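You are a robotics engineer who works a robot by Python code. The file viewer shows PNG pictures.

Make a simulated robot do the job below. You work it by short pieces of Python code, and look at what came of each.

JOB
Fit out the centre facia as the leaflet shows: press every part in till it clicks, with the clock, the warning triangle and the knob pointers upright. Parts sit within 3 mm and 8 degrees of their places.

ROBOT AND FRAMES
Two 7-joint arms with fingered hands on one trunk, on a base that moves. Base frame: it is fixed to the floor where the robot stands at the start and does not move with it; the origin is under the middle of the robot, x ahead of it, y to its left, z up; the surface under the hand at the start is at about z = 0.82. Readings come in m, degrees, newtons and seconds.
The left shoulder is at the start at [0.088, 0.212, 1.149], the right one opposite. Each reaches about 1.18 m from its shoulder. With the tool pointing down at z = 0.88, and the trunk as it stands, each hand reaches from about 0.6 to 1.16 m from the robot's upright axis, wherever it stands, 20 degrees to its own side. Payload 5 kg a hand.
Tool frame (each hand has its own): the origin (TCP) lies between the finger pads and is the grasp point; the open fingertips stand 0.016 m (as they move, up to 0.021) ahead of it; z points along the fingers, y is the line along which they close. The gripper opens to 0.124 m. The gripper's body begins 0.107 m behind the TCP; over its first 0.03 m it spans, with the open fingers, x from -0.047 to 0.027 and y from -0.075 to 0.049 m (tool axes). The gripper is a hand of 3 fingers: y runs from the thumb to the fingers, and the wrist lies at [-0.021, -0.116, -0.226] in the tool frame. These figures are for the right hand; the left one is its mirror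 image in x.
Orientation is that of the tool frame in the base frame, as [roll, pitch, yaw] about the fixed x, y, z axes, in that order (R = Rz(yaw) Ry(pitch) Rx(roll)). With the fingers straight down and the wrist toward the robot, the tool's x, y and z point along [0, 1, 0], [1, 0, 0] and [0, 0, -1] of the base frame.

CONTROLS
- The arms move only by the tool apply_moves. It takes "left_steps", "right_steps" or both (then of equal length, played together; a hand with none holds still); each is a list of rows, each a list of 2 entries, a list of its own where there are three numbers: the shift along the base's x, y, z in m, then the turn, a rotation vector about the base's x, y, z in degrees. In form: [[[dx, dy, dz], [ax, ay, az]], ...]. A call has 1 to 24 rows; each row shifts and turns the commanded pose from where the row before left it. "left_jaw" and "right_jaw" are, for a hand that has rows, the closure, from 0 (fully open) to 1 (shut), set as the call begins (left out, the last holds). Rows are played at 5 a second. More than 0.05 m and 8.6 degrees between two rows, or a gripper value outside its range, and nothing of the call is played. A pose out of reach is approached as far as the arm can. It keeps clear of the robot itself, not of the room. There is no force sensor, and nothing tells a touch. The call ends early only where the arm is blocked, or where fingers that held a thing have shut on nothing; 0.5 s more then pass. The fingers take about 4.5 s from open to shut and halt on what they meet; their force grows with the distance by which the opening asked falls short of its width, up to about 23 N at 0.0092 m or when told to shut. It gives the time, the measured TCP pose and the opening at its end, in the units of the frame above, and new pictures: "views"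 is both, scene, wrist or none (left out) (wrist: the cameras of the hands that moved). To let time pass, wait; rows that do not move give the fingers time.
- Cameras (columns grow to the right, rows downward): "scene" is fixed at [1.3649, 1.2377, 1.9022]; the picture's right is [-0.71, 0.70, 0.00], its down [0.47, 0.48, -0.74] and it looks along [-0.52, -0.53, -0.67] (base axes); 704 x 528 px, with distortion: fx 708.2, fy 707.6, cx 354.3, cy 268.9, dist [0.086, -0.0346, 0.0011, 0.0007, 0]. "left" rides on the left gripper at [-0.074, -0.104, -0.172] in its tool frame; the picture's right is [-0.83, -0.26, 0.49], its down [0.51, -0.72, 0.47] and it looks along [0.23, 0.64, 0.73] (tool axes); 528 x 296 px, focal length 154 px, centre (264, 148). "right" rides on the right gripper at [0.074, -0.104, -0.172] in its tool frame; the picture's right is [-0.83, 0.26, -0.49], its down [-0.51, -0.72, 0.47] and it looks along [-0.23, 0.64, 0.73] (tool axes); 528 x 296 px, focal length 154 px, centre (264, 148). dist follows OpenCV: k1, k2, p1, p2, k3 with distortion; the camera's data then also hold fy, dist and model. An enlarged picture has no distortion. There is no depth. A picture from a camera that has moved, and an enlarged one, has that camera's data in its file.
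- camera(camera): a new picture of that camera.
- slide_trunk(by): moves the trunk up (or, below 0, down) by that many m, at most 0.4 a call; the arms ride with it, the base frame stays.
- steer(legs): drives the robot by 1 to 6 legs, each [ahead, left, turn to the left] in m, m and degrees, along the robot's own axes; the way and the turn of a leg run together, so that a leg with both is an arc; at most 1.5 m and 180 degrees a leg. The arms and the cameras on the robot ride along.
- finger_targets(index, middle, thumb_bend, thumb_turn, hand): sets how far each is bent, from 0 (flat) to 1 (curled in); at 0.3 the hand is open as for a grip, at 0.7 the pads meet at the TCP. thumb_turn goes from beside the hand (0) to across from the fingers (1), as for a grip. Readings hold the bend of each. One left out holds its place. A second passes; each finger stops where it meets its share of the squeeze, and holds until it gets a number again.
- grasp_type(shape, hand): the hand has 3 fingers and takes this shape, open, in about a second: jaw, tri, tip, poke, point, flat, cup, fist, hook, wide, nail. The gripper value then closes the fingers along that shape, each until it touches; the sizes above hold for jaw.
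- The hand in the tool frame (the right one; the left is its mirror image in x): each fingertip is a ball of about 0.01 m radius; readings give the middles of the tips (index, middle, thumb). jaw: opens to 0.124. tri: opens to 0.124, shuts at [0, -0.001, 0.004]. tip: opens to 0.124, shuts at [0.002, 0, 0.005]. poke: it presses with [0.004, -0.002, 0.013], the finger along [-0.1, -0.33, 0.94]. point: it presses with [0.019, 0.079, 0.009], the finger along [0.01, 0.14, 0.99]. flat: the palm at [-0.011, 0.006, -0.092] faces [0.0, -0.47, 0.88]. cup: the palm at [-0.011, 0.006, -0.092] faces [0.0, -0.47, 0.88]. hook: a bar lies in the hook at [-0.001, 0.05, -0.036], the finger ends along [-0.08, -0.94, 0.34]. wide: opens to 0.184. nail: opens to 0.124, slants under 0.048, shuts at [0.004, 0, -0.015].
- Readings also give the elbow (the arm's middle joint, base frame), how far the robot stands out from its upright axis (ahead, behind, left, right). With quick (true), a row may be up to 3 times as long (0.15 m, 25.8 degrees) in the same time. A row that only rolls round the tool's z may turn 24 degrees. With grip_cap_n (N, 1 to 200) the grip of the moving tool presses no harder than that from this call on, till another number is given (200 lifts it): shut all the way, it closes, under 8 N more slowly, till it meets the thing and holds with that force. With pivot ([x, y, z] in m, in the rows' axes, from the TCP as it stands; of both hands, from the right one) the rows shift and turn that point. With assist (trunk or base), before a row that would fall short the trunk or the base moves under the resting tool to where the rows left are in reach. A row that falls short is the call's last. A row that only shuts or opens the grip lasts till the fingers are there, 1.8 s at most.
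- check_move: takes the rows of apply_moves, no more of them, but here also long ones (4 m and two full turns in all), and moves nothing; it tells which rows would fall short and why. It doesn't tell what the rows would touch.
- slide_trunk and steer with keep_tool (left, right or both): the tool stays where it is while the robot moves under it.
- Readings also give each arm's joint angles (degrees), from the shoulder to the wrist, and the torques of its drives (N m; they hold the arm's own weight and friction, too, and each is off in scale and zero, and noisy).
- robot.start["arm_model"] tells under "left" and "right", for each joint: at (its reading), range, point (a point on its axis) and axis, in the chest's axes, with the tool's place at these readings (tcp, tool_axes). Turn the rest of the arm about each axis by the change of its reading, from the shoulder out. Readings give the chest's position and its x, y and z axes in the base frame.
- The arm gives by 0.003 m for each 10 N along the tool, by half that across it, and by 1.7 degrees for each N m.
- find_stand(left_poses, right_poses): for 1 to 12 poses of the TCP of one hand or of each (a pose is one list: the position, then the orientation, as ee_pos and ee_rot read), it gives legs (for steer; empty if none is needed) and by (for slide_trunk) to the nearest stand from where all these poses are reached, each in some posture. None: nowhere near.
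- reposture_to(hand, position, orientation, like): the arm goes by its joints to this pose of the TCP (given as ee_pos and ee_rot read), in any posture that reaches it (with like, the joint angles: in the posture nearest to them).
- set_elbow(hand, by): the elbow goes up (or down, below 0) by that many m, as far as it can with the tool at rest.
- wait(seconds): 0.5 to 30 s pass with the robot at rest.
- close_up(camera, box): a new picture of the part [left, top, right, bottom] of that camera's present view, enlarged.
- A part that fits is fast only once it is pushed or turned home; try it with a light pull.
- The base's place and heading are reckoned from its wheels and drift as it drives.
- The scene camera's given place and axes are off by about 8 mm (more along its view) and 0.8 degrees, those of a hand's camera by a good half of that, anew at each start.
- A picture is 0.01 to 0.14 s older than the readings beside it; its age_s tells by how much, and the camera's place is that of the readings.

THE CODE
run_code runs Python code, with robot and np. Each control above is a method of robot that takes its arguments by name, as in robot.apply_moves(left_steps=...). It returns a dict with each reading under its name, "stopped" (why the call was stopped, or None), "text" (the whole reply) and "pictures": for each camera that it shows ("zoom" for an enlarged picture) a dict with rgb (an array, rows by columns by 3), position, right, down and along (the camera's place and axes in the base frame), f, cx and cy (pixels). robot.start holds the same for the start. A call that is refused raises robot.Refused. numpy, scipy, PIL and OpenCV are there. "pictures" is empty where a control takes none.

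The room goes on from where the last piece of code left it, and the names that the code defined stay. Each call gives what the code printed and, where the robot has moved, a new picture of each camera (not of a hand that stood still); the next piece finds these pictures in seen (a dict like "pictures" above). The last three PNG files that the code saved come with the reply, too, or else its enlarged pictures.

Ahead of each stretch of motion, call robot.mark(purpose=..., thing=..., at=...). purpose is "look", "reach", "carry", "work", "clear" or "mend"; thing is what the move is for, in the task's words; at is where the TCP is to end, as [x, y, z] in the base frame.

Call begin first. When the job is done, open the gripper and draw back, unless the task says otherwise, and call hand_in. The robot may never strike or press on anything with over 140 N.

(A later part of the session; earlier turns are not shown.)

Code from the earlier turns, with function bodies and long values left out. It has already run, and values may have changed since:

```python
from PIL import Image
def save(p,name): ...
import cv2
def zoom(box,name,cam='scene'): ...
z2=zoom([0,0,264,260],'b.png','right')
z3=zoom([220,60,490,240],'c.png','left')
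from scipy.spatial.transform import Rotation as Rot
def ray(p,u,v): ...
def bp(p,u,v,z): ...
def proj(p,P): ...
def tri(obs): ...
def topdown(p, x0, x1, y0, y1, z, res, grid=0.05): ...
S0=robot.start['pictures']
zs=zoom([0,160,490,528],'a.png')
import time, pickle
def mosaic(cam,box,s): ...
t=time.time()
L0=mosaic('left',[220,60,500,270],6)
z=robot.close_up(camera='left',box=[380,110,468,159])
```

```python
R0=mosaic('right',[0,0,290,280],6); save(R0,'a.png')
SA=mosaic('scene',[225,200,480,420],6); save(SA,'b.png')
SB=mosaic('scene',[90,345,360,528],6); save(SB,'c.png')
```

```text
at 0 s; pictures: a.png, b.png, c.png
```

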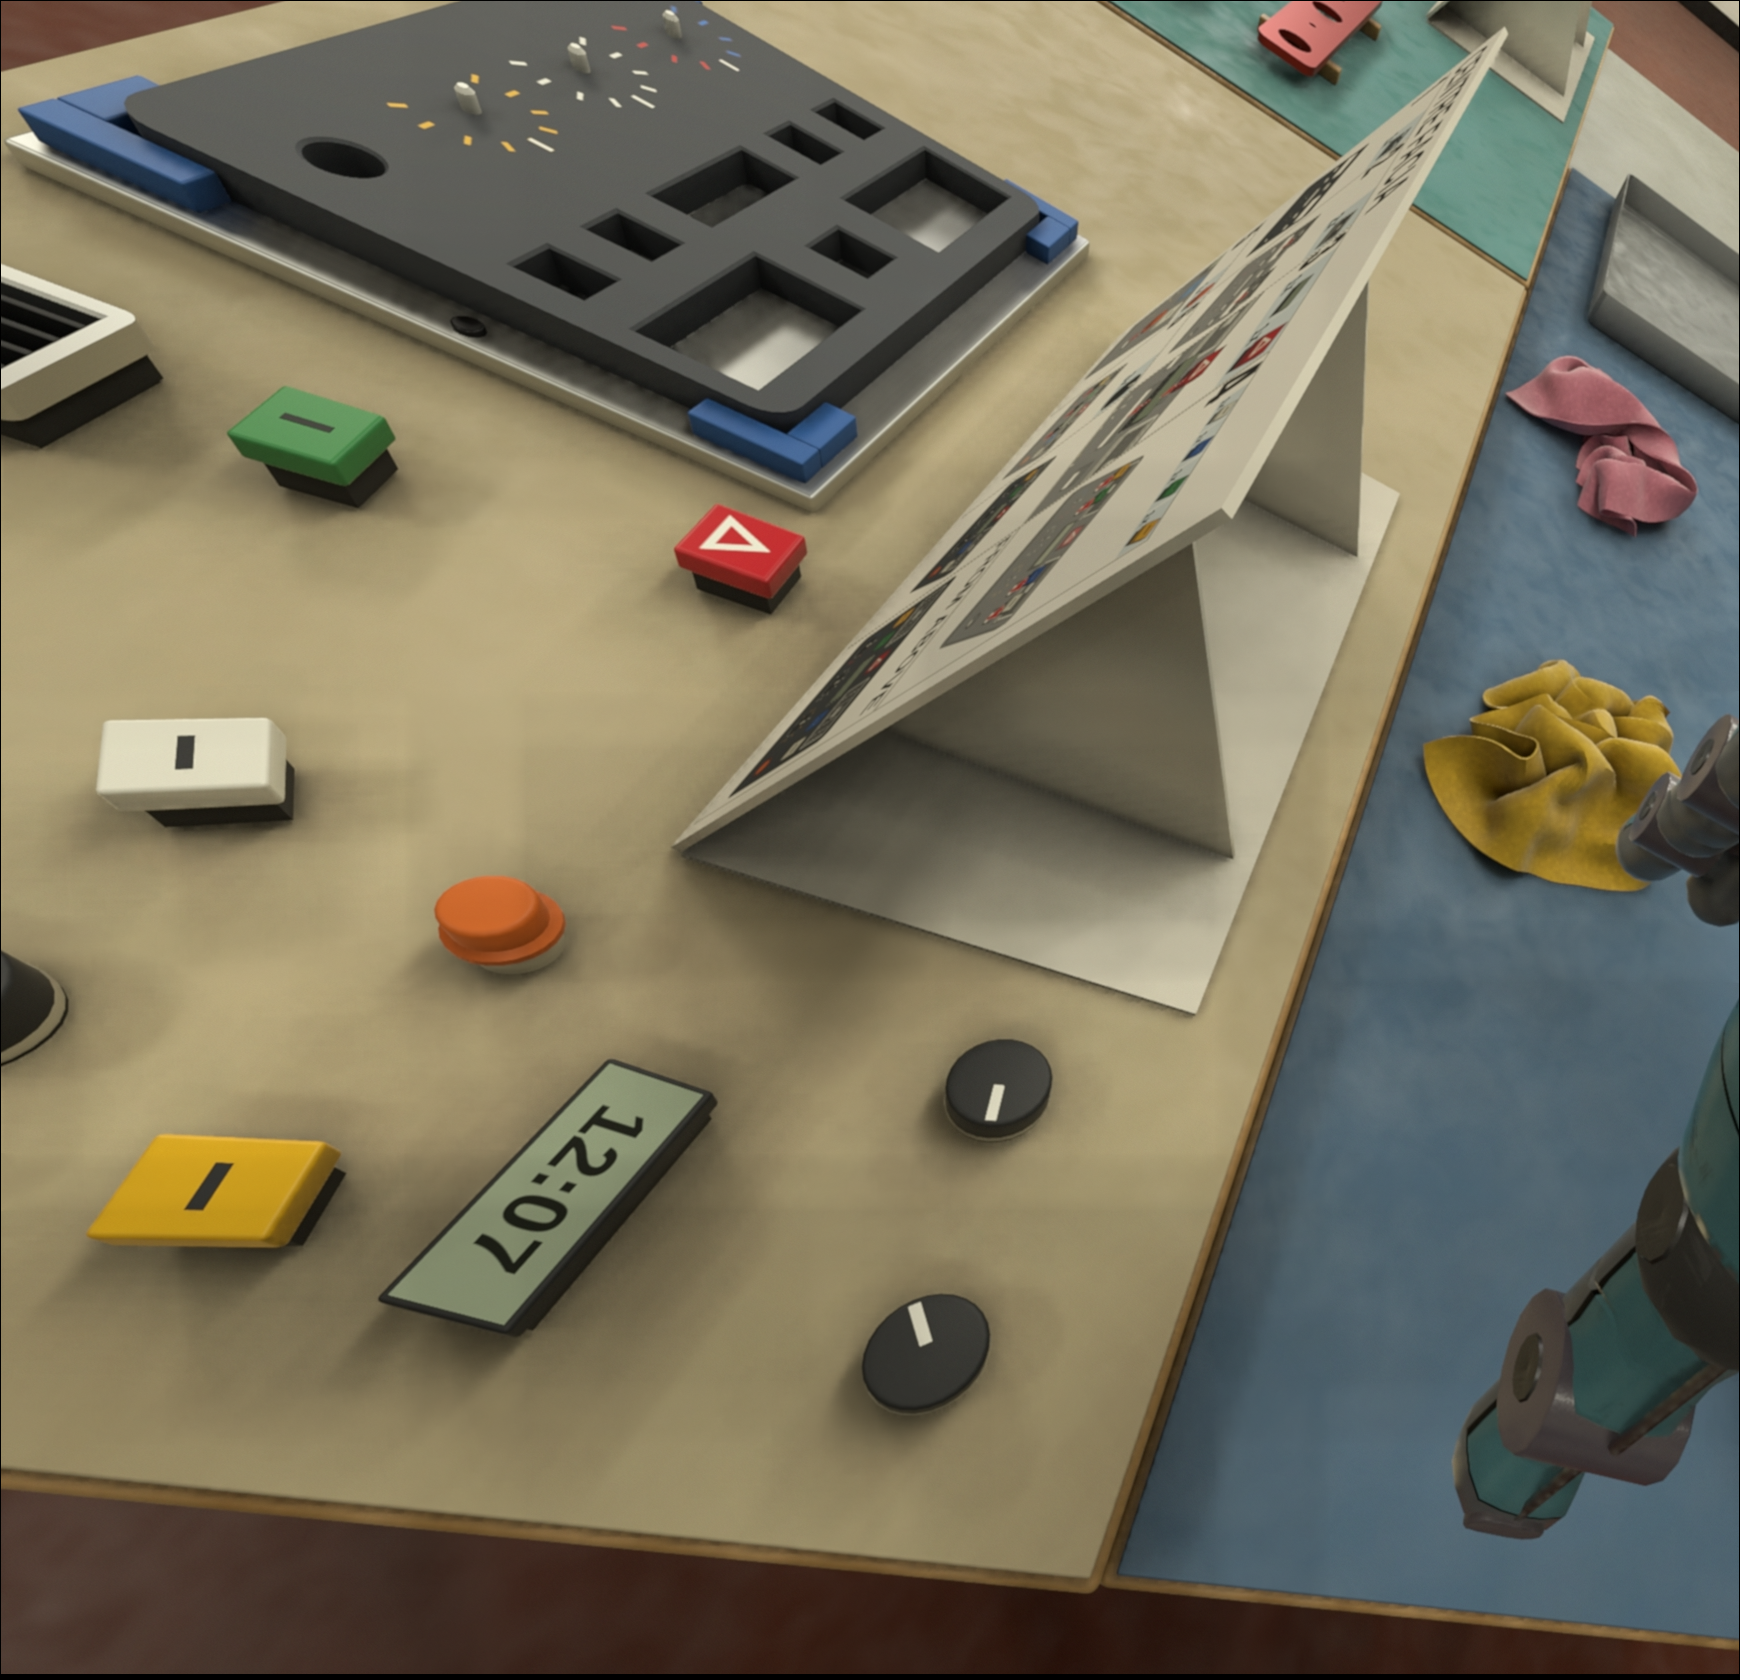

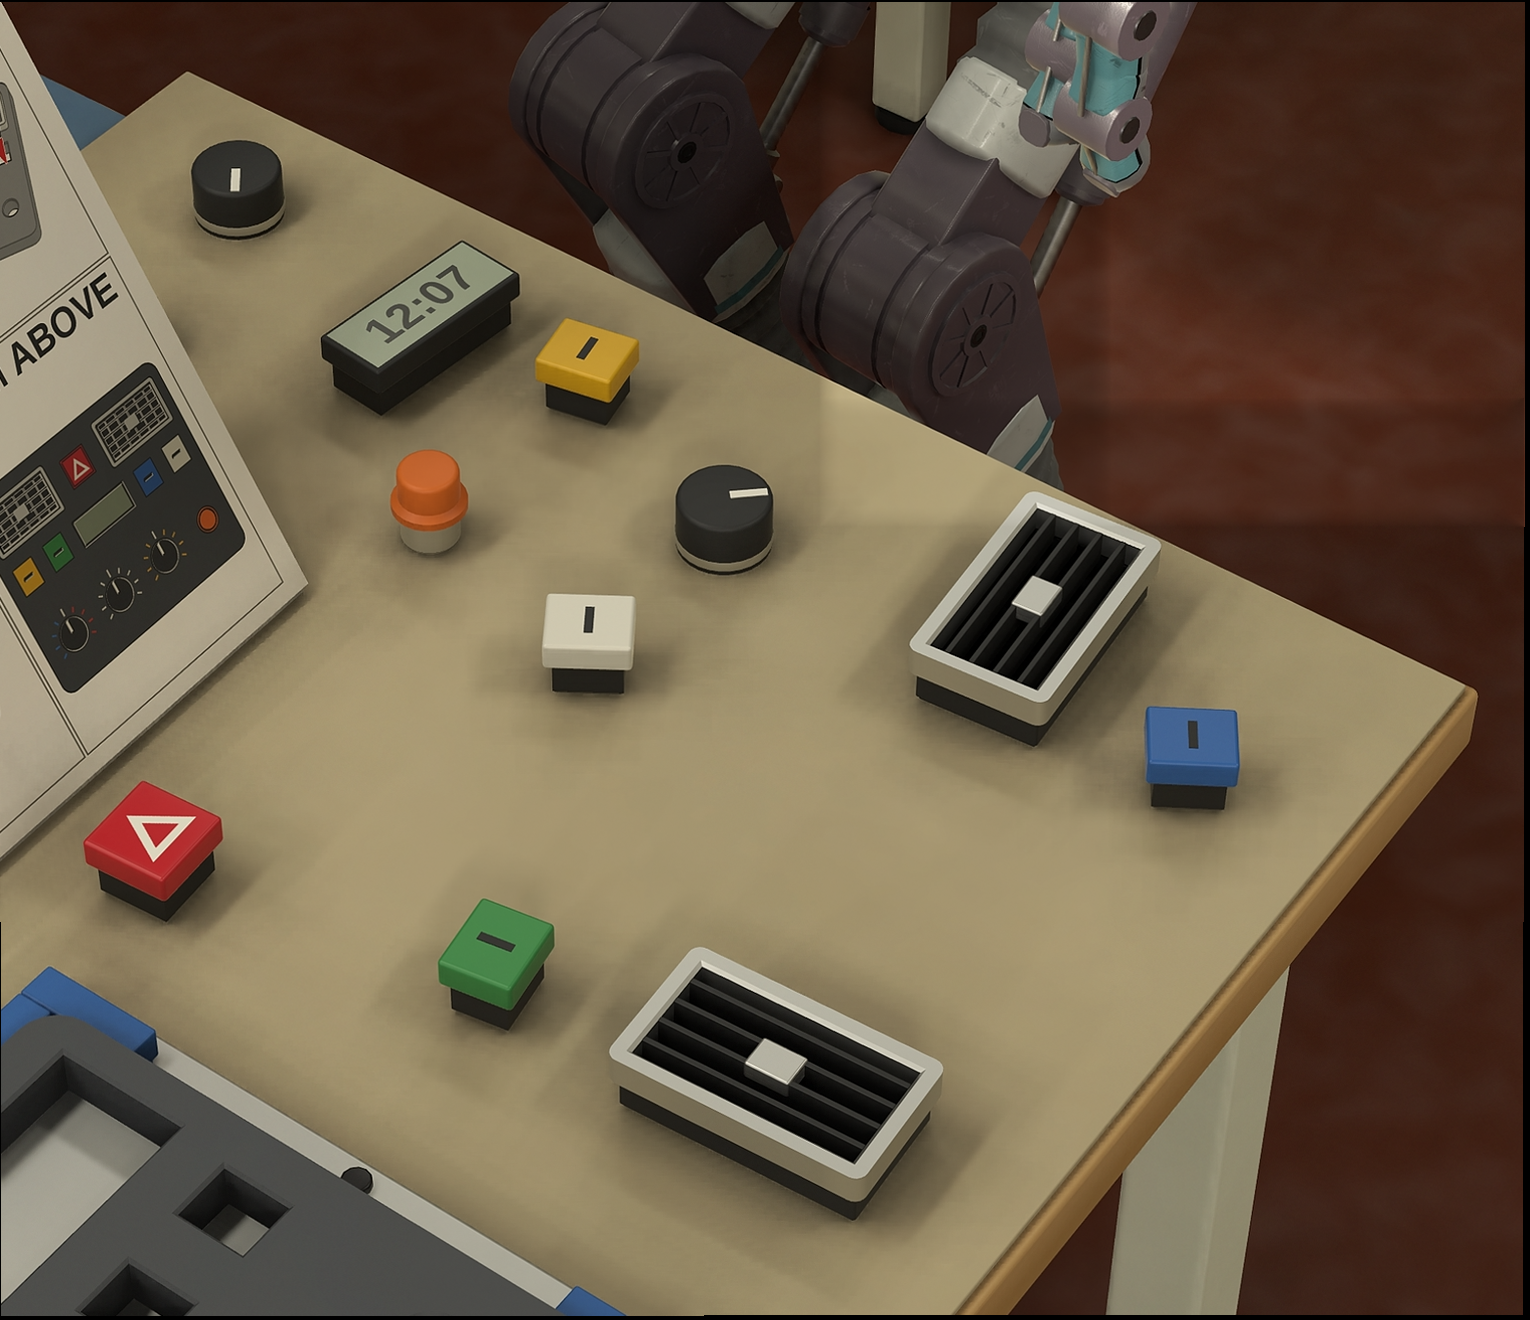

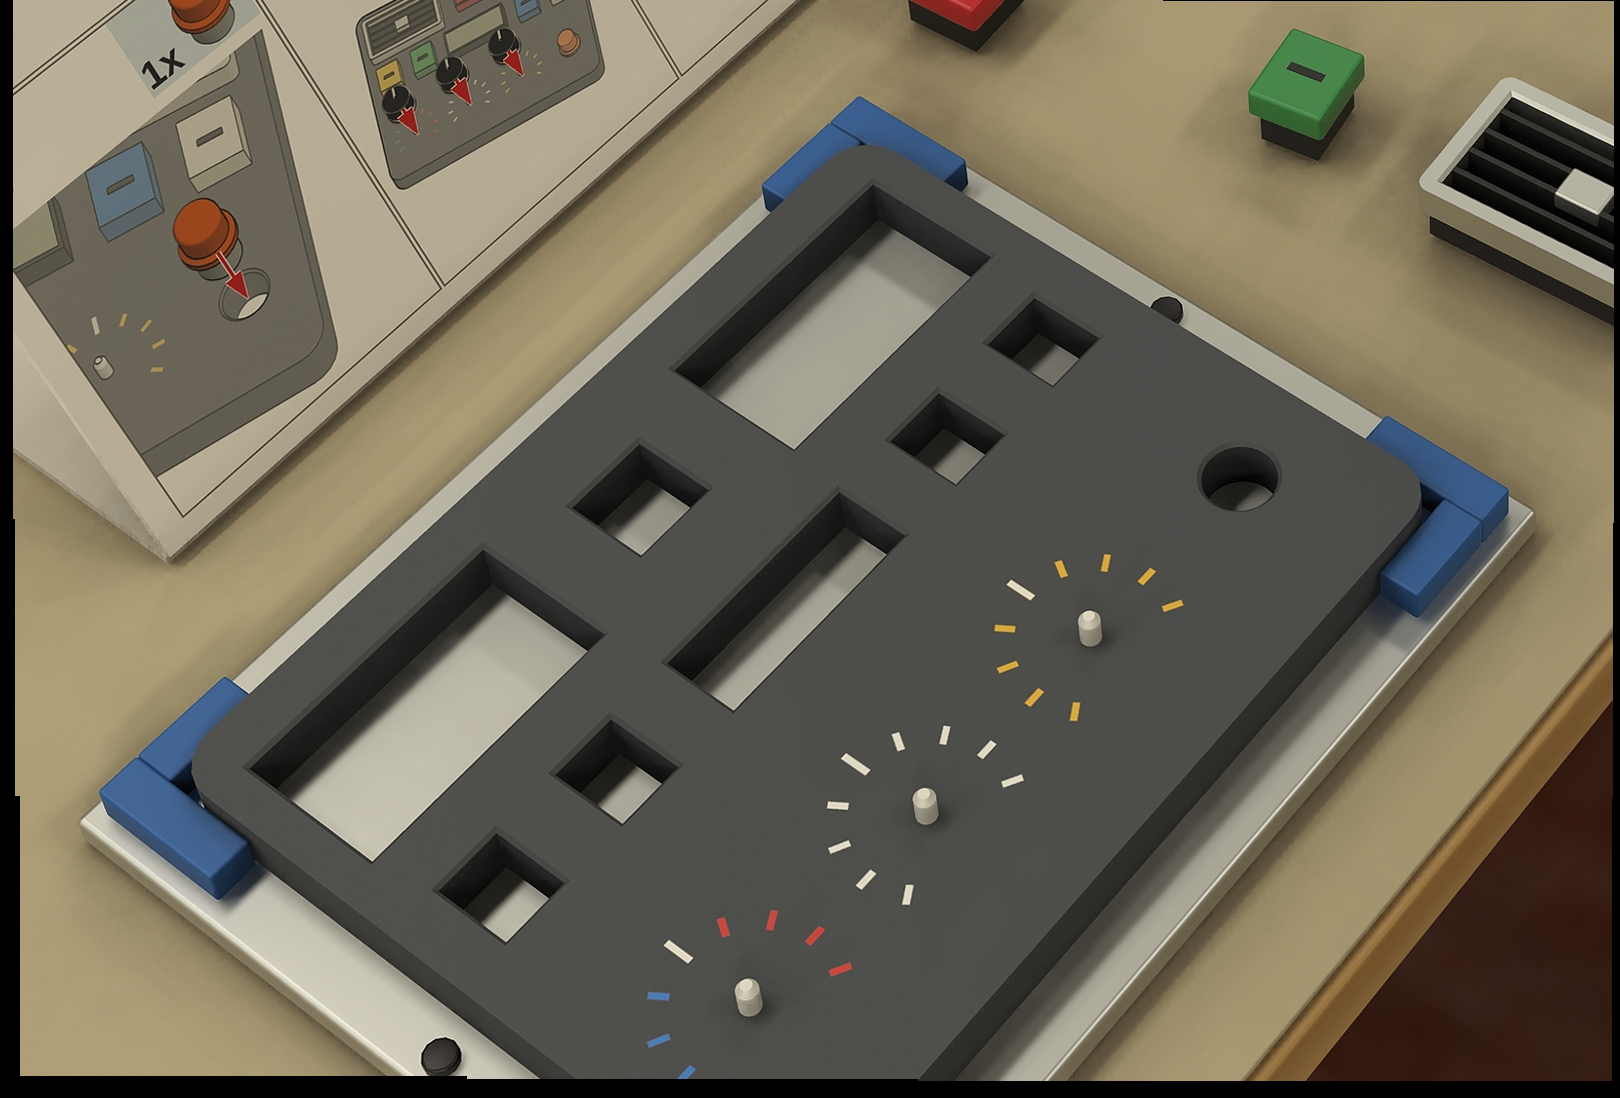

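```python
from scipy.optimize import least_squares
IM={'L0':L0,'R0':R0,'SA':SA,'SB':SB}
C={'white':{'L0':(667,526),'R0':(185,752),'SA':(589,620)},
'yellow':{'L0':(1033,563),'R0':(209,1186),'SA':(587,348)},
'green':{'L0':(426,458),'R0':(307,423),'SA':(496,942),'SB':(1305,72)},
'blue':{'L0':(440,891),'SA':(1193,734)},
'kA':{'L0':(800,660),'SA':(748,493)},
'kB':{'L0':(1409,296),'R0':(920,1323),'SA':(235,179)},
'kC':{'L0':(1178,236),'R0':(994,1102)},
'v1':{'L0':(612,838),'SA':(1037,595)},
'v2':{'L0':(309,574),'SA':(776,1060)},
'tri':{'L0':(557,308),'R0':(733,537),'SA':(160,832)},
't1':{'L0':(228,352),'R0':(540,145),'SB':(1020,590)},
't2':{'L0':(195,310),'R0':(643,101),'SB':(855,764)},
't3':{'L0':(166,273),'R0':(729,65),'SB':(678,951)},
'hole':{'L0':(236,421),'R0':(342,157),'SB':(1239,477)},
'screw':{'L0':(345,409),'R0':(467,325),'SB':(1167,308)},
'leafbase':{'L0':(1120,140),'R0':(1195,1013)},
'tc1':{'L0':(497,1187),'SA':(1465,686)},
'light':{'L0':(851,431),'R0':(487,906),'SA':(428,471)},
}
def corr(p,x):
    q=dict(p); R=Rot.from_rotvec(x[3:6]).as_matrix()
    q['position']=np.array(p['position'])+x[:3]
    for k in('right','down','along'): q[k]=R@np.array(p[k])
    return q
names=list(C); X0=np.array([tri([(IM[i],*uv) for i,uv in C[n].items()])[0] for n in names])
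ci={'L0':0,'R0':1,'SA':2,'SB':2}
def res(x):
    cs=x[:18].reshape(3,6);X=x[18:].reshape(-1,3);r=[]
    cam={i:corr(IM[i],cs[ci[i]]) for i in IM}
    for n,P in zip(names,X):
        for i,uv in C[n].items(): r+=list((proj(cam[i],P)-uv)/1.0)
    for k,(s,a) in enumerate([(.003,.3),(.003,.3),(.006,.5)]): r+=list(cs[k,:3]/s)+list(cs[k,3:]/np.radians(a))
    D=dict(zip(names,X))
    for g in(['white','yellow','green','blue'],['kA','kB','kC'],['v1','v2'],['t1','t2','t3','hole']):
        zz=np.array([D[n][2] for n in g]); r+=list((zz-zz.mean())/0.0002)
    return np.array(r)
s=least_squares(res,np.r_[np.zeros(18),X0.ravel()],loss='soft_l1')
cs=s.x[:18].reshape(3,6);print(np.round(cs[:,:3]*1000,1),np.round(np.degrees(cs[:,3:]),2))
CAM={i:corr(IM[i],cs[ci[i]]) for i in IM}
for n,P,P0 in zip(names,s.x[18:].reshape(-1,3),X0): print(n,P.round(4),P0.round(4),{i:(proj(CAM[i],P)-uv).round(1).tolist() for i,uv in C[n].items()})
```

```text
[[ 0.1  0.1  1.9]
 [ 1.2 -0.4 -3.7]
 [-7.2  1.4  3.3]] [[-0.28  0.12 -0.34]
 [ 0.19 -0.07 -0.11]
 [ 0.57  0.76  0.23]]
white [0.6807 0.4798 0.8875] [0.6876 0.4788 0.882 ] {'L0': [0.1, 0.2], 'R0': [0.1, -0.1], 'SA': [0.0, -0.1]}
yellow [0.5872 0.3768 0.8876] [0.593  0.3744 0.8813] {'L0': [-0.5, 0.2], 'R0': [0.3, 0.2], 'SA': [0.4, -0.3]}
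green [0.798  0.5648 0.8875] [0.8087 0.5626 0.8826] {'L0': [0.5, -0.9], 'R0': [0.1, -0.3], 'SA': [-0.2, 0.0], 'SB': [0.8, 0.0]}
blue [0.572  0.6558 0.8876] [0.5814 0.6534 0.8765] {'L0': [0.2, -0.1], 'SA': [0.1, 0.1]}
kA [0.5952 0.4689 0.8837] [0.605  0.4627 0.8698] {'L0': [-0.1, -0.3], 'SA': [0.2, -0.2]}
kB [0.6166 0.211  0.8837] [0.6229 0.2062 0.8753] {'L0': [0.2, -0.5], 'R0': [-0.1, 0.1], 'SA': [0.1, 1.2]}
kC [0.6876 0.2347 0.8837] [0.6899 0.2361 0.8779] {'L0': [-0.0, -0.0], 'R0': [-0.0, 0.0]}
v1 [0.5613 0.5756 0.8872] [0.5705 0.5718 0.8744] {'L0': [0.1, -0.6], 'SA': [0.4, -0.2]}
v2 [0.7672 0.6587 0.8872] [0.7798 0.657  0.8792] {'L0': [0.0, 0.7], 'SA': [-0.3, 0.1]}
tri [0.8456 0.4559 0.8876] [0.8545 0.455  0.8825] {'L0': [-2.7, 0.6], 'R0': [-0.5, 0.7], 'SA': [-1.2, -0.4]}
t1 [0.9822 0.6529 0.8894] [0.9917 0.6544 0.8861] {'L0': [0.1, -0.4], 'R0': [0.5, -0.1], 'SB': [0.6, 0.1]}
t2 [1.0489 0.6652 0.8895] [1.0589 0.6669 0.8868] {'L0': [0.1, -0.2], 'R0': [-0.1, 0.4], 'SB': [0.0, 0.1]}
t3 [1.1152 0.6775 0.8894] [1.1256 0.6793 0.8873] {'L0': [-0.0, 0.1], 'R0': [-0.1, -0.1], 'SB': [-0.1, -0.1]}
hole [0.9134 0.6663 0.8894] [0.9222 0.6675 0.8857] {'L0': [0.1, 0.2], 'R0': [0.1, -0.3], 'SB': [0.0, -0.1]}
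screw [0.8823 0.5964 0.8735] [0.8912 0.5972 0.8693] {'L0': [0.4, -0.4], 'R0': [-0.4, 0.1], 'SB': [-0.2, 0.2]}
leafbase [0.7627 0.1931 0.8622] [0.7674 0.1935 0.8544] {'L0': [0.0, 0.0], 'R0': [0.0, -0.0]}
tc1 [0.4645 0.6883 0.8584] [0.4724 0.6855 0.8466] {'L0': [-0.3, 0.5], 'SA': [-0.5, 0.0]}
light [0.6752 0.3906 0.8923] [0.6823 0.3889 0.8863] {'L0': [0.2, 0.8], 'R0': [-0.0, -0.3], 'SA': [-0.4, -0.1]}
at 0 s; pictures: none, as the robot has not moved
```

```python
Image.fromarray(topdown(CAM['SB'],0.86,1.22,0.44,0.80,0.8894,0.00025,0.02)).save('a.png')
Image.fromarray(topdown(CAM['SA'],0.49,0.89,0.17,0.74,0.8875,0.00033333,0.02)).save('b.png')
```

```text
at 0 s; pictures: a.png, b.png
```

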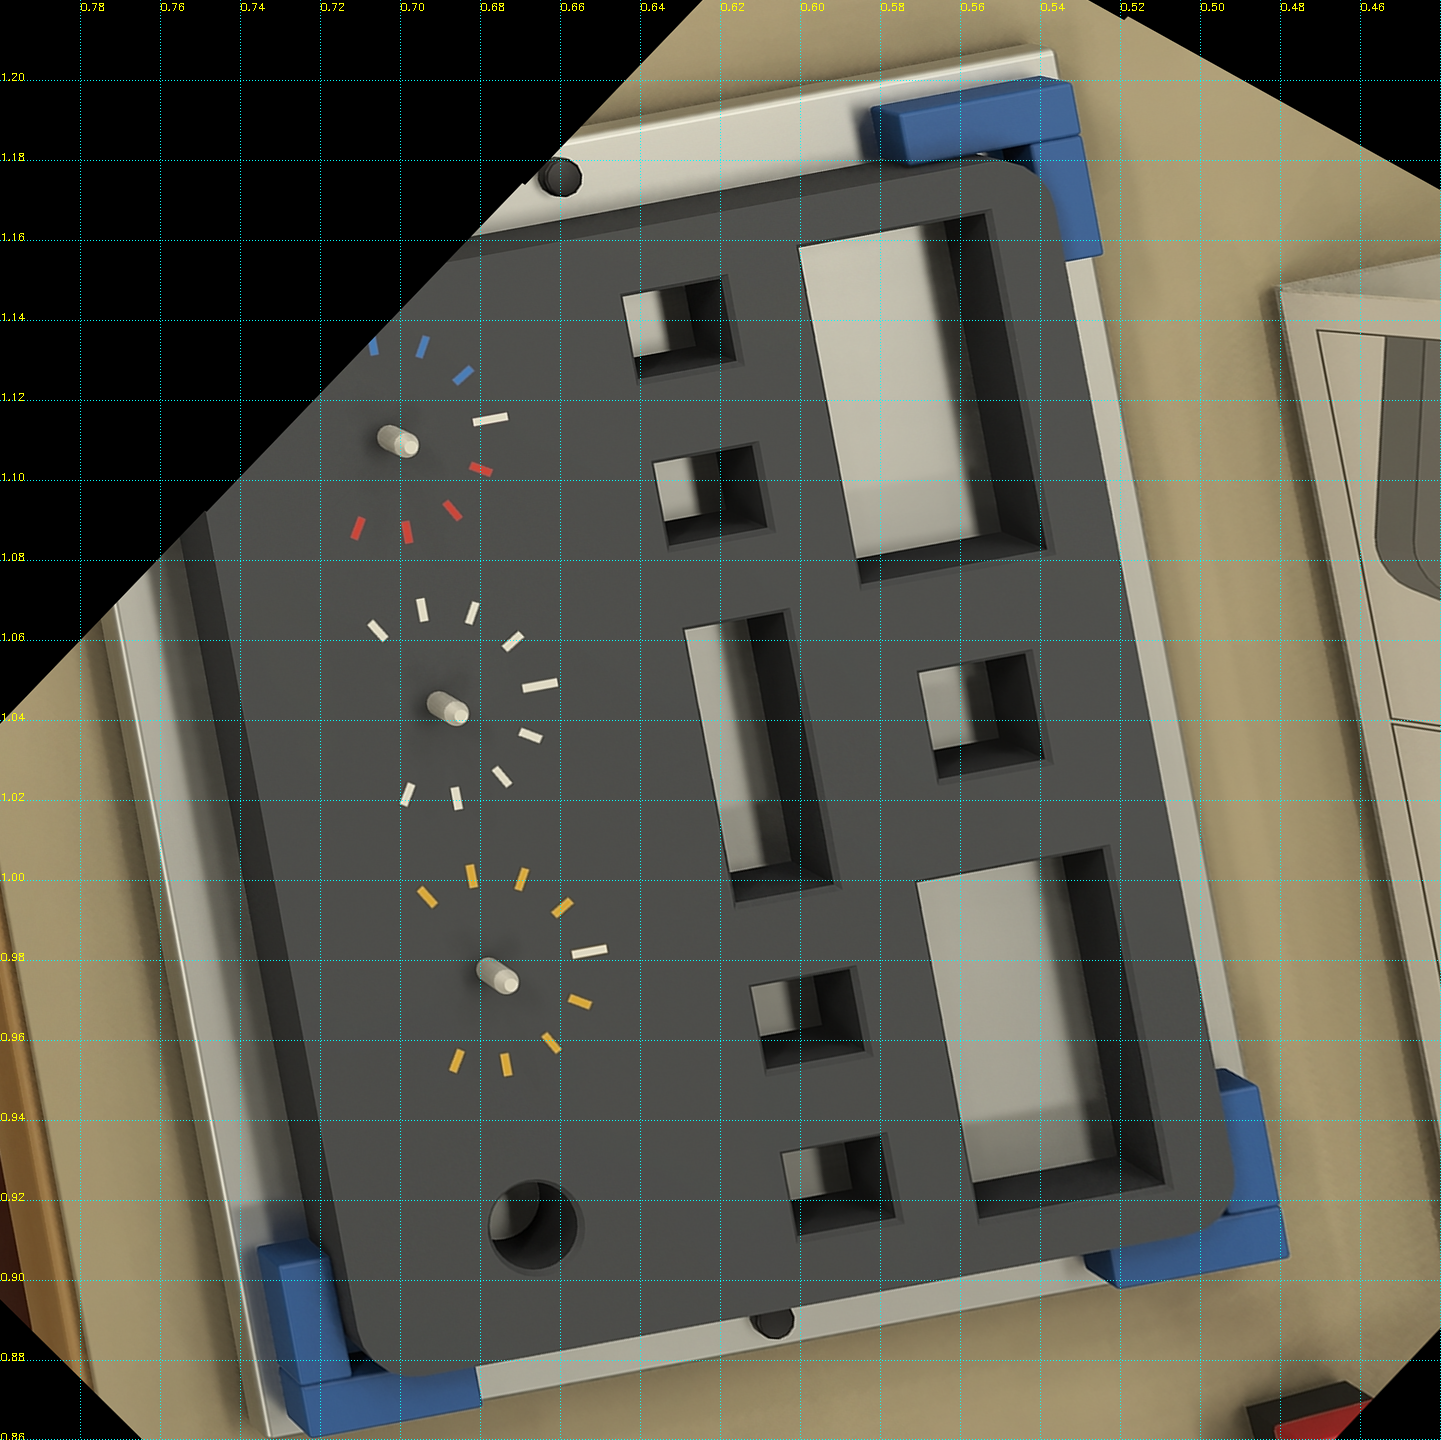

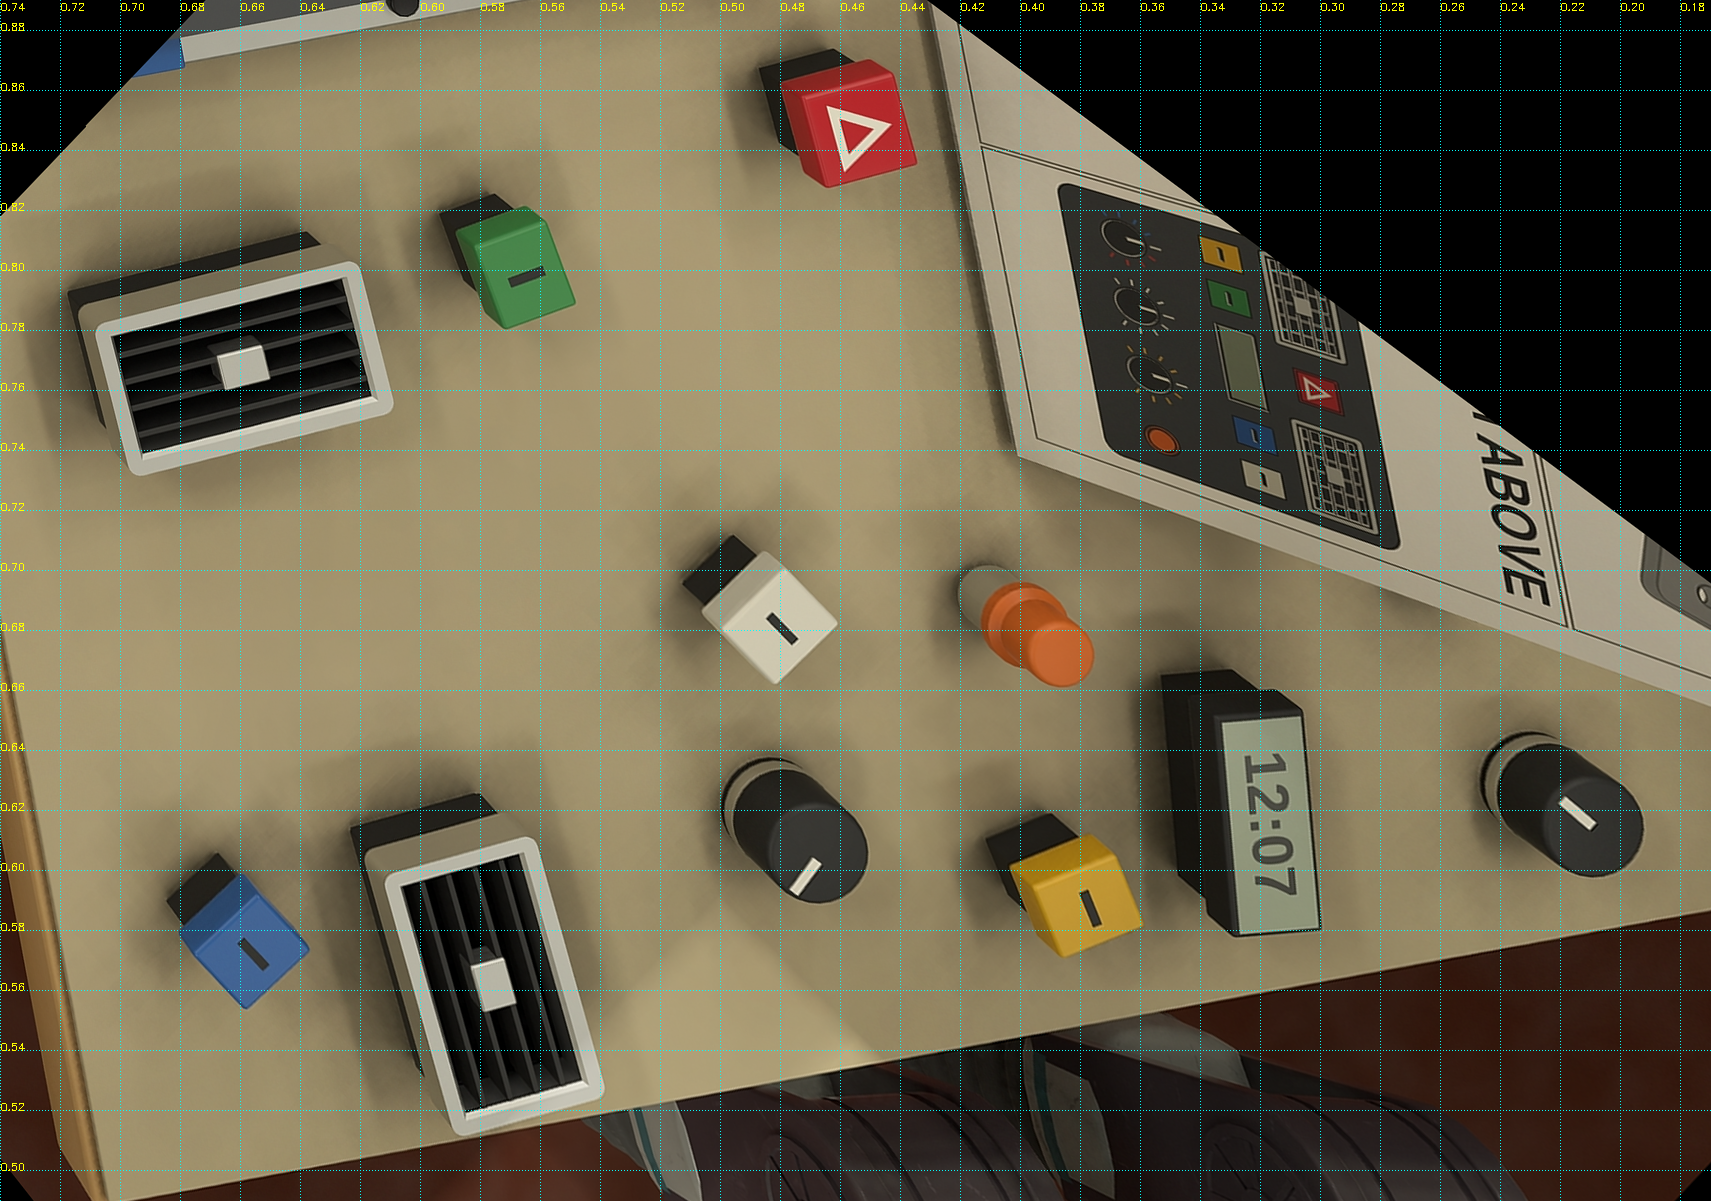

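```python
H1=mosaic('scene',[380,90,520,240],6); save(H1,'a.png')
H2=mosaic('scene',[130,10,270,160],6); save(H2,'b.png')
SC=corr(S0['scene'],cs[2])
print('leaf top near',tri([(SC,208,167),(CAM['R0'],1222,510)]))
print('leaf top far',tri([(SC,11,292),(CAM['R0'],1503,28)]))
print('leaf bot near',tri([(CAM['SA'],306,584),(CAM['R0'],672,848),(CAM['L0'],800,389)]))
print('leaf bot far',tri([(CAM['SB'],168,556),(CAM['L0'],386,130)]))
print(robot.find_stand(left_poses=[[1.138,0.63,0.90,180,0,100],[1.11,0.70,0.9,180,0,100],[0.57,0.656,0.88,180,0,133],[0.587,0.377,0.88,180,0,111],[0.61,0.2,0.88,180,0,130]]))
```

```text
leaf top near (array([0.75239293, 0.23448721, 1.129337  ]), [0.0014, 0.0014])
leaf top far (array([1.17009446, 0.31335821, 1.12829034]), [0.001, 0.001])
leaf bot near (array([0.72573757, 0.38342939, 0.86604529]), [0.0003, 0.0002, 0.0003])
leaf bot far (array([1.14190577, 0.46252155, 0.86406021]), [0.0016, 0.0016])
{'stopped': None, 'text': 'legs: [[0.225, 0.525, 0.0]]\nby: 0.2', 'legs': [[0.225, 0.525, 0.0]], 'by': 0.2, 'pictures': {}}
at 0 s; pictures: scene, a.png, b.png
```

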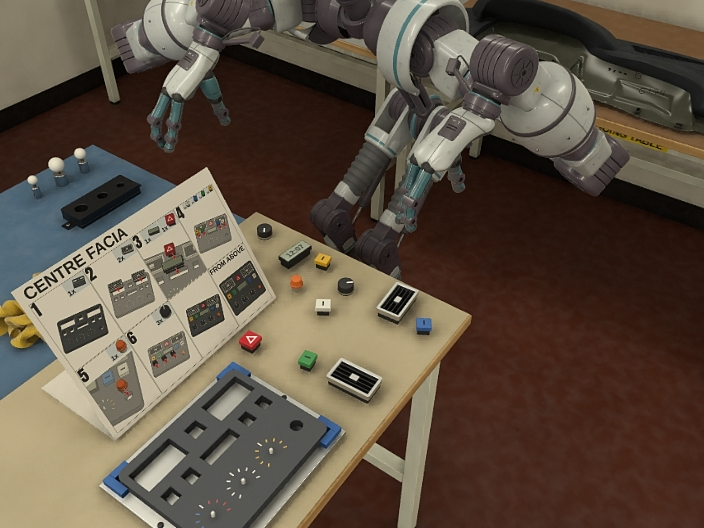

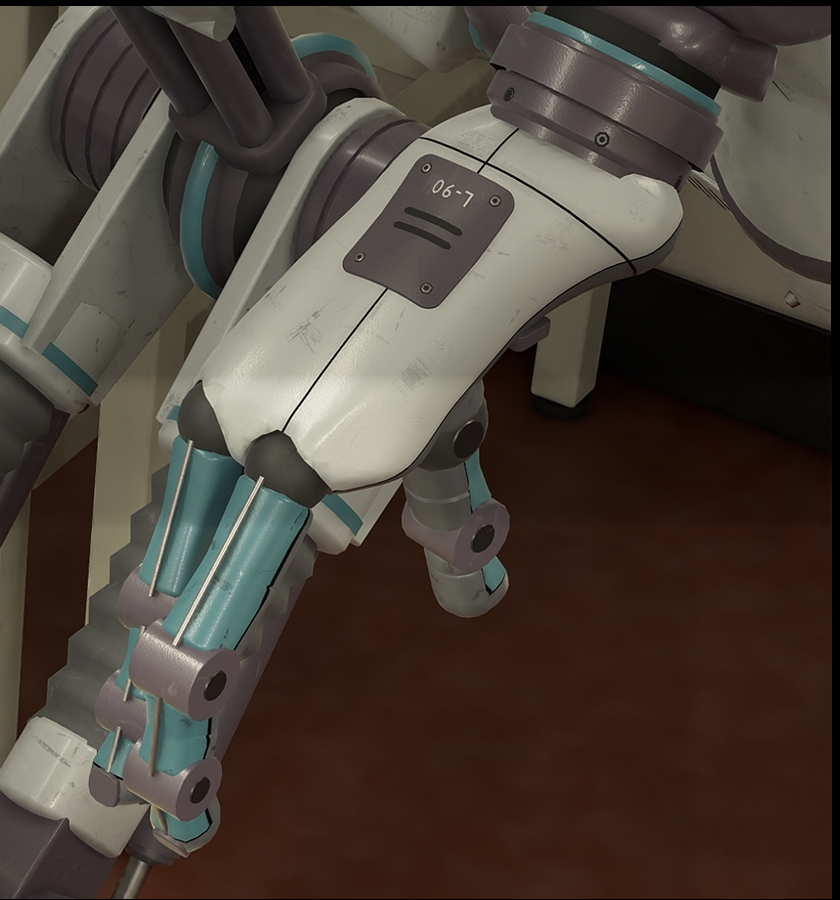

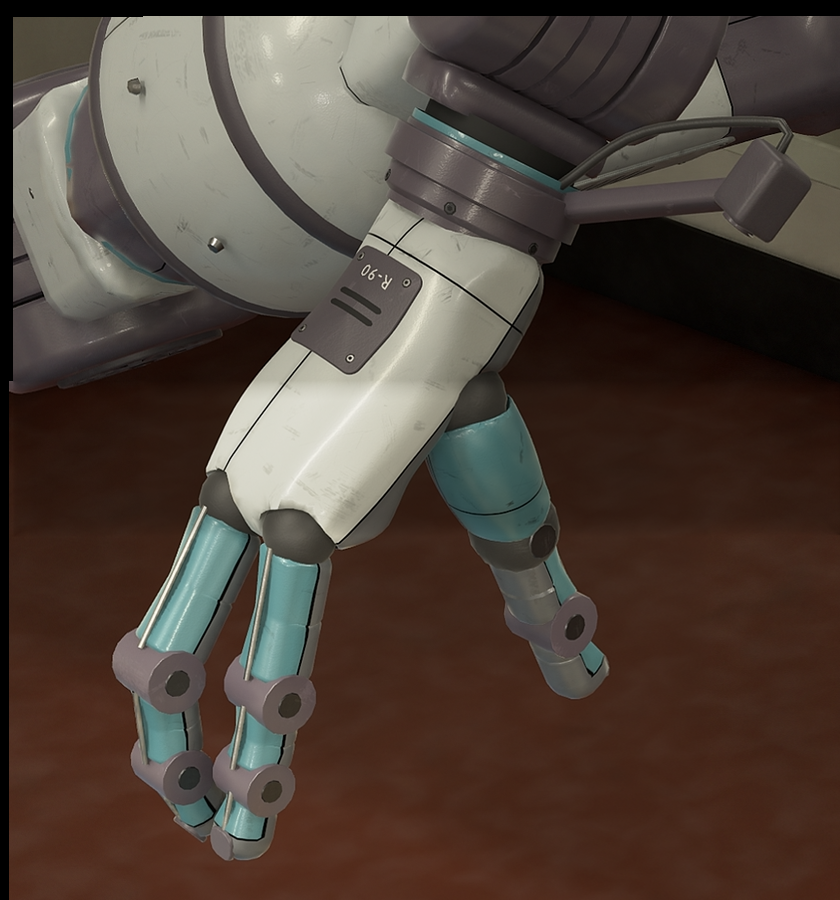

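```python
LA=mosaic('left',[0,0,528,296],3); save(LA,'a.png')
SW=mosaic('scene',[0,0,704,528],2); save(SW,'b.png')
AM=robot.start['arm_model']
def fk(hand,q,chest_p,chest_ax,full=False):
    m=AM[hand]; R=np.eye(3); t=np.zeros(3); pts=[];axs=[]
    for i in range(7):
        a=np.array(m['axis'][i]);a=a/np.linalg.norm(a);p=np.array(m['point'][i])
        pts.append(R@p+t);axs.append(R@a)
        th=np.radians(q[i]-m['at'][i]);K=np.array([[0,-a[2],a[1]],[a[2],0,-a[0]],[-a[1],a[0],0]])
        Ri=np.eye(3)+np.sin(th)*K+(1-np.cos(th))*K@K
        t=t+R@(p-Ri@p);R=R@Ri
    Cm=np.array(chest_ax).T; cp=np.array(chest_p)
    P=cp+Cm@(R@np.array(m['tcp'])+t); T=Cm@R@np.array(m['tool_axes']).T
    if full: return P,T,np.array(pts)@Cm.T+cp,np.array(axs)@Cm.T
    return P,T
def ik(hand,P,T,q0,cp,ca,it=60,margin=3):
    rg=np.array(AM[hand]['range']);q=np.array(q0,float)
    for _ in range(it):
        p,t,pts,axs=fk(hand,q,cp,ca,True)
        e=np.r_[P-p,0.3*Rot.from_matrix(T@t.T).as_rotvec()]
        if np.linalg.norm(e)<3e-4: return q,True
        J=np.vstack([np.cross(axs,p-pts).T,0.3*axs.T])
        free=np.ones(7,bool)
        for k in range(3):
            Jf=J*free; dq=np.degrees(Jf.T@np.linalg.solve(Jf@Jf.T+1e-4*np.eye(6),e))
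            bad=((q>=rg[:,1]-margin-1e-6)&(dq>0))|((q<=rg[:,0]+margin+1e-6)&(dq<0))
            if not bad.any():break
            free&=~bad
        dq*=min(1,15/max(1e-9,np.abs(dq).max()))
        q=np.clip(q+dq,rg[:,0]+margin,rg[:,1]-margin)
    return q,False
def Rdown(a):
    # a: heading of tool y in degrees
    return Rot.from_euler('xyz',[180,0,90+a],degrees=True).as_matrix()
st=robot.start
print(fk('left',st['left_joint angles'],st['chest position'],st['chest axes'],True))
for uv in [(100,290),(205,268),(208,294)]:
    print([bp(S0['left'],*uv,z).round(2) for z in (0,0.4,0.8)])
print([bp(SC,704,160,0.8),bp(SC,380,60,0.8),bp(SC,378,220,0.0)])
```

```text
(array([0.54586159, 0.61492962, 1.14335205]), array([[-4.41803764e-04,  9.99997636e-01,  1.02578098e-03],
       [ 9.99999724e-01,  4.42415811e-04, -5.96512796e-04],
       [-5.96966246e-04,  1.02551716e-03, -9.99997556e-01]]), array([[0.08737   , 0.1277    , 1.148302  ],
       [0.08737   , 0.2115    , 1.148302  ],
       [0.08639295, 0.35147206, 1.11624401],
       [0.11085381, 0.68333102, 1.06484643],
       [0.2189601 , 0.69205595, 1.16239282],
       [0.42980826, 0.63641291, 1.36874934],
       [0.46295964, 0.63640135, 1.3248482 ]]), array([[ 0.00000000e+00, -1.00000000e+00,  0.00000000e+00],
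       [ 9.99550345e-01,  0.00000000e+00, -2.99560992e-02],
       [ 6.65873743e-03, -9.74746196e-01,  2.23216100e-01],
       [ 6.68136846e-01, -1.61740105e-01, -7.26244861e-01],
       [-7.02301624e-01,  1.85204294e-01, -6.87364618e-01],
       [-1.49123567e-01, -9.82421301e-01, -1.12296434e-01],
       [-6.02578944e-01,  2.10192564e-04,  7.98058164e-01]]))
[array([0.96, 3.8 , 0.  ]), array([0.8 , 2.81, 0.4 ]), array([0.64, 1.82, 0.8 ])]
[array([0.7 , 1.91, 0.  ]), array([0.62, 1.49, 0.4 ]), array([0.54, 1.08, 0.8 ])]
[array([0.51, 1.88, 0.  ]), array([0.49, 1.47, 0.4 ]), array([0.47, 1.07, 0.8 ])]
[array([-0.5258661 ,  0.72332453,  0.8       ]), array([-0.3120898 , -0.31861356,  0.8       ]), array([-4.26907429e-01, -3.95592263e-01,  2.22044605e-16])]
at 0 s; pictures: a.png, b.png
```

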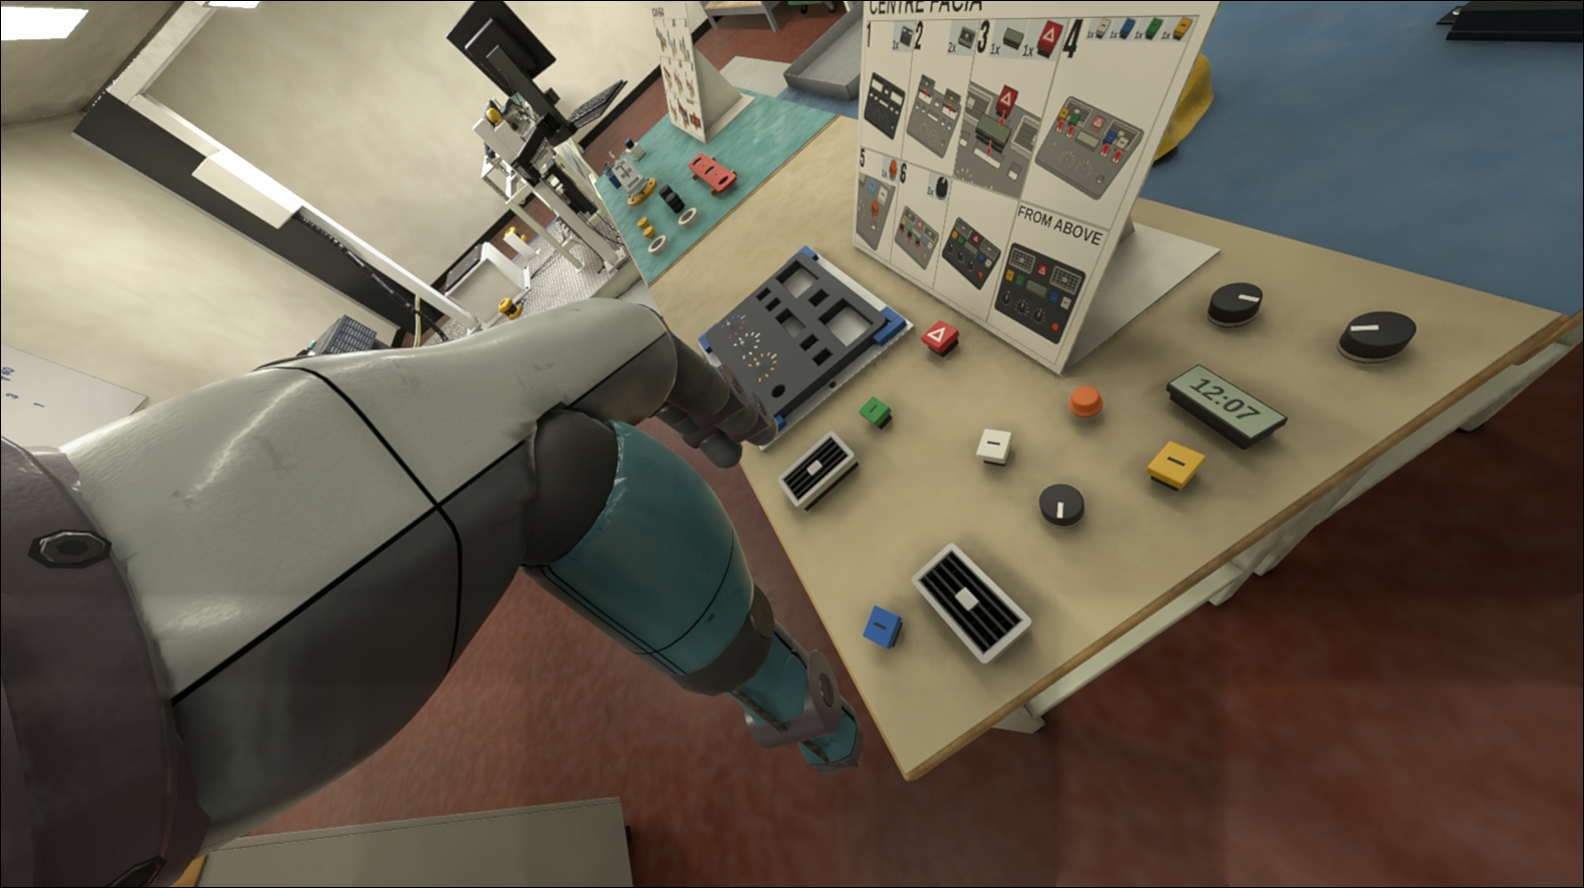

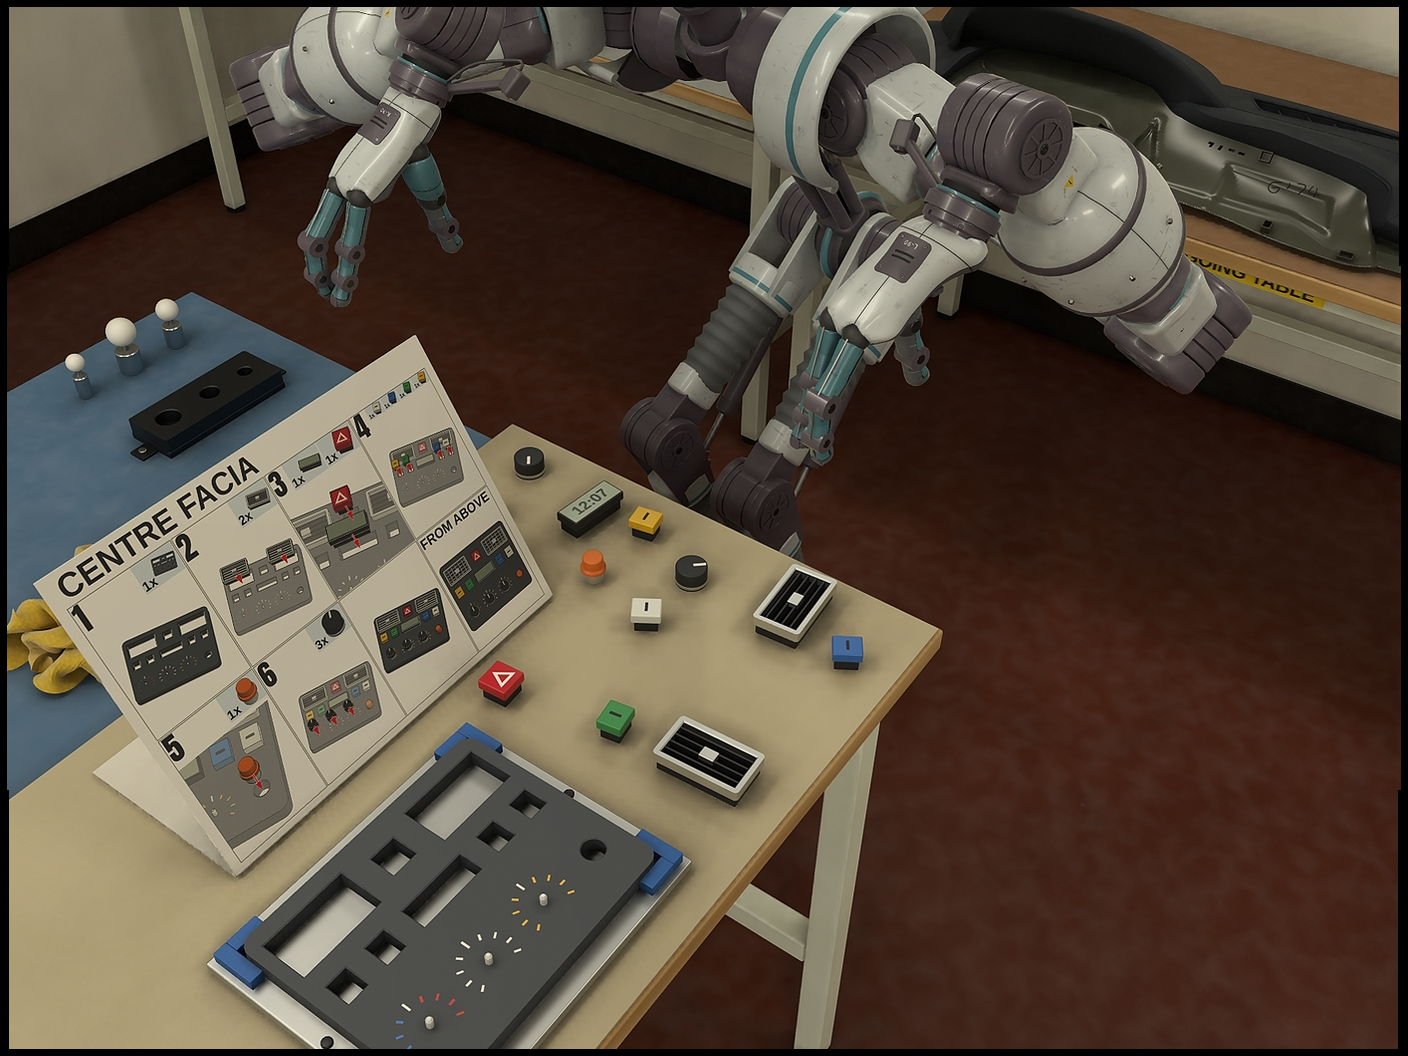

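```python
cp,ca=st['chest position'],st['chest axes']
def ik2(hand,P,T,q0,cp,ca,ez=1.12):
    rg=np.array(AM[hand]['range'])
    def f(q):
        p,t,pts,axs=fk(hand,q,cp,ca,True)
        return np.r_[(P-p)*100,30*Rot.from_matrix(T@t.T).as_rotvec(),(pts[3][2]-ez)*1.0]
    s=least_squares(f,np.clip(q0,rg[:,0]+4,rg[:,1]-4),bounds=(rg[:,0]+3,rg[:,1]-3),max_nfev=40,xtol=1e-4,ftol=1e-4)
    r=f(s.x); return s.x,np.linalg.norm(r[:6])<0.1,r[6]+ez
t=time.time()
for x in (0.4,0.5,0.6,0.8,0.95,1.05):
    for y in (-0.3,0,0.2,0.4):
        P=np.array([x,y,0.89]); a0=-30
        q,ok,e=ik2('left',P,Rdown(a0),st['left_joint angles'],cp,ca)
        out=[]
        for sg in(-1,1):
            qq=q.copy();a=a0
            while abs(a)<170:
                q2,ok2,e2=ik2('left',P,Rdown(a+sg*15),qq,cp,ca)
                if not ok2 or e2<0.98 or np.abs(q2-qq).max()>60:break
                qq=q2;a+=sg*15
            out.append(a)
        print(x,y,ok,out,q.round(0),round(e,2))
print(time.time()-t)
```

```text
0.4 -0.3 True [-180, 30] [120.  -4. -93. 125.  49. -95.  97.] 1.12
0.4 0 False [-30, -30] [110.  34. -81. 141.  59. -92.  72.] 1.06
0.4 0.2 False [-30, -30] [ 55.  73. -22. 141.  78. -72.  24.] 1.02
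0.4 0.4 False [-180, -30] [-33.  62.  68. 141.  89. -62.  -7.] 1.06
0.5 -0.3 True [-180, 60] [120.   2. -92. 117.  49. -87.  86.] 1.12
0.5 0 False [-30, -30] [110.  42. -82. 141.  52. -83.  68.] 1.07
0.5 0.2 False [-30, -30] [ 68.  69. -34. 141.  66. -74.  31.] 1.01
0.5 0.4 True [-180, -15] [-10.  72.  46. 135.  81. -63.   2.] 1.04
0.6 -0.3 True [-180, 75] [120.   5. -91. 107.  51. -79.  76.] 1.12
0.6 0 True [-180, 90] [114.  44. -85. 131.  52. -74.  61.] 1.09
0.6 0.2 True [-180, 90] [ 91.  68. -59. 134.  62. -67.  34.] 1.06
0.6 0.4 True [-30, 105] [ 30.  87.   1. 123.  83. -53.   4.] 1.12
0.8 -0.3 True [-120, 45] [114.   2. -82.  78.  53. -69.  49.] 1.08
0.8 0 True [-180, 120] [119.  36. -89. 102.  63. -60.  42.] 1.12
0.8 0.2 True [-180, 120] [105.  53. -70. 103.  69. -62.  20.] 1.06
0.8 0.4 True [-180, 150] [ 95.  65. -56.  94.  82. -62.  -5.] 1.06
0.95 -0.3 True [-60, 0] [118. -10. -83.  41.  66. -57.  24.] 1.11
0.95 0 False [-30, -30] [-61. 144.  90.  87.  69. -46.  29.] 1.12
0.95 0.2 True [-60, 15] [-61. 140.  94.  74.  83. -53.   5.] 1.12
0.95 0.4 True [-75, 120] [108.  48. -66.  64.  87. -61. -19.] 1.07
1.05 -0.3 False [-30, -30] [120. -20. -91.  13.  86. -46.   5.] 1.13
1.05 0 False [-30, -30] [-62. 144.  90.  80.  71. -38.  23.] 1.12
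1.05 0.2 False [-30, -30] [-60. 144.  90.  63.  90. -45.  -3.] 1.13
1.05 0.4 True [-30, 75] [113.  27. -50.  26.  77. -66. -40.] 1.09
10.177708148956299
at 0 s; pictures: none, as the robot has not moved
```

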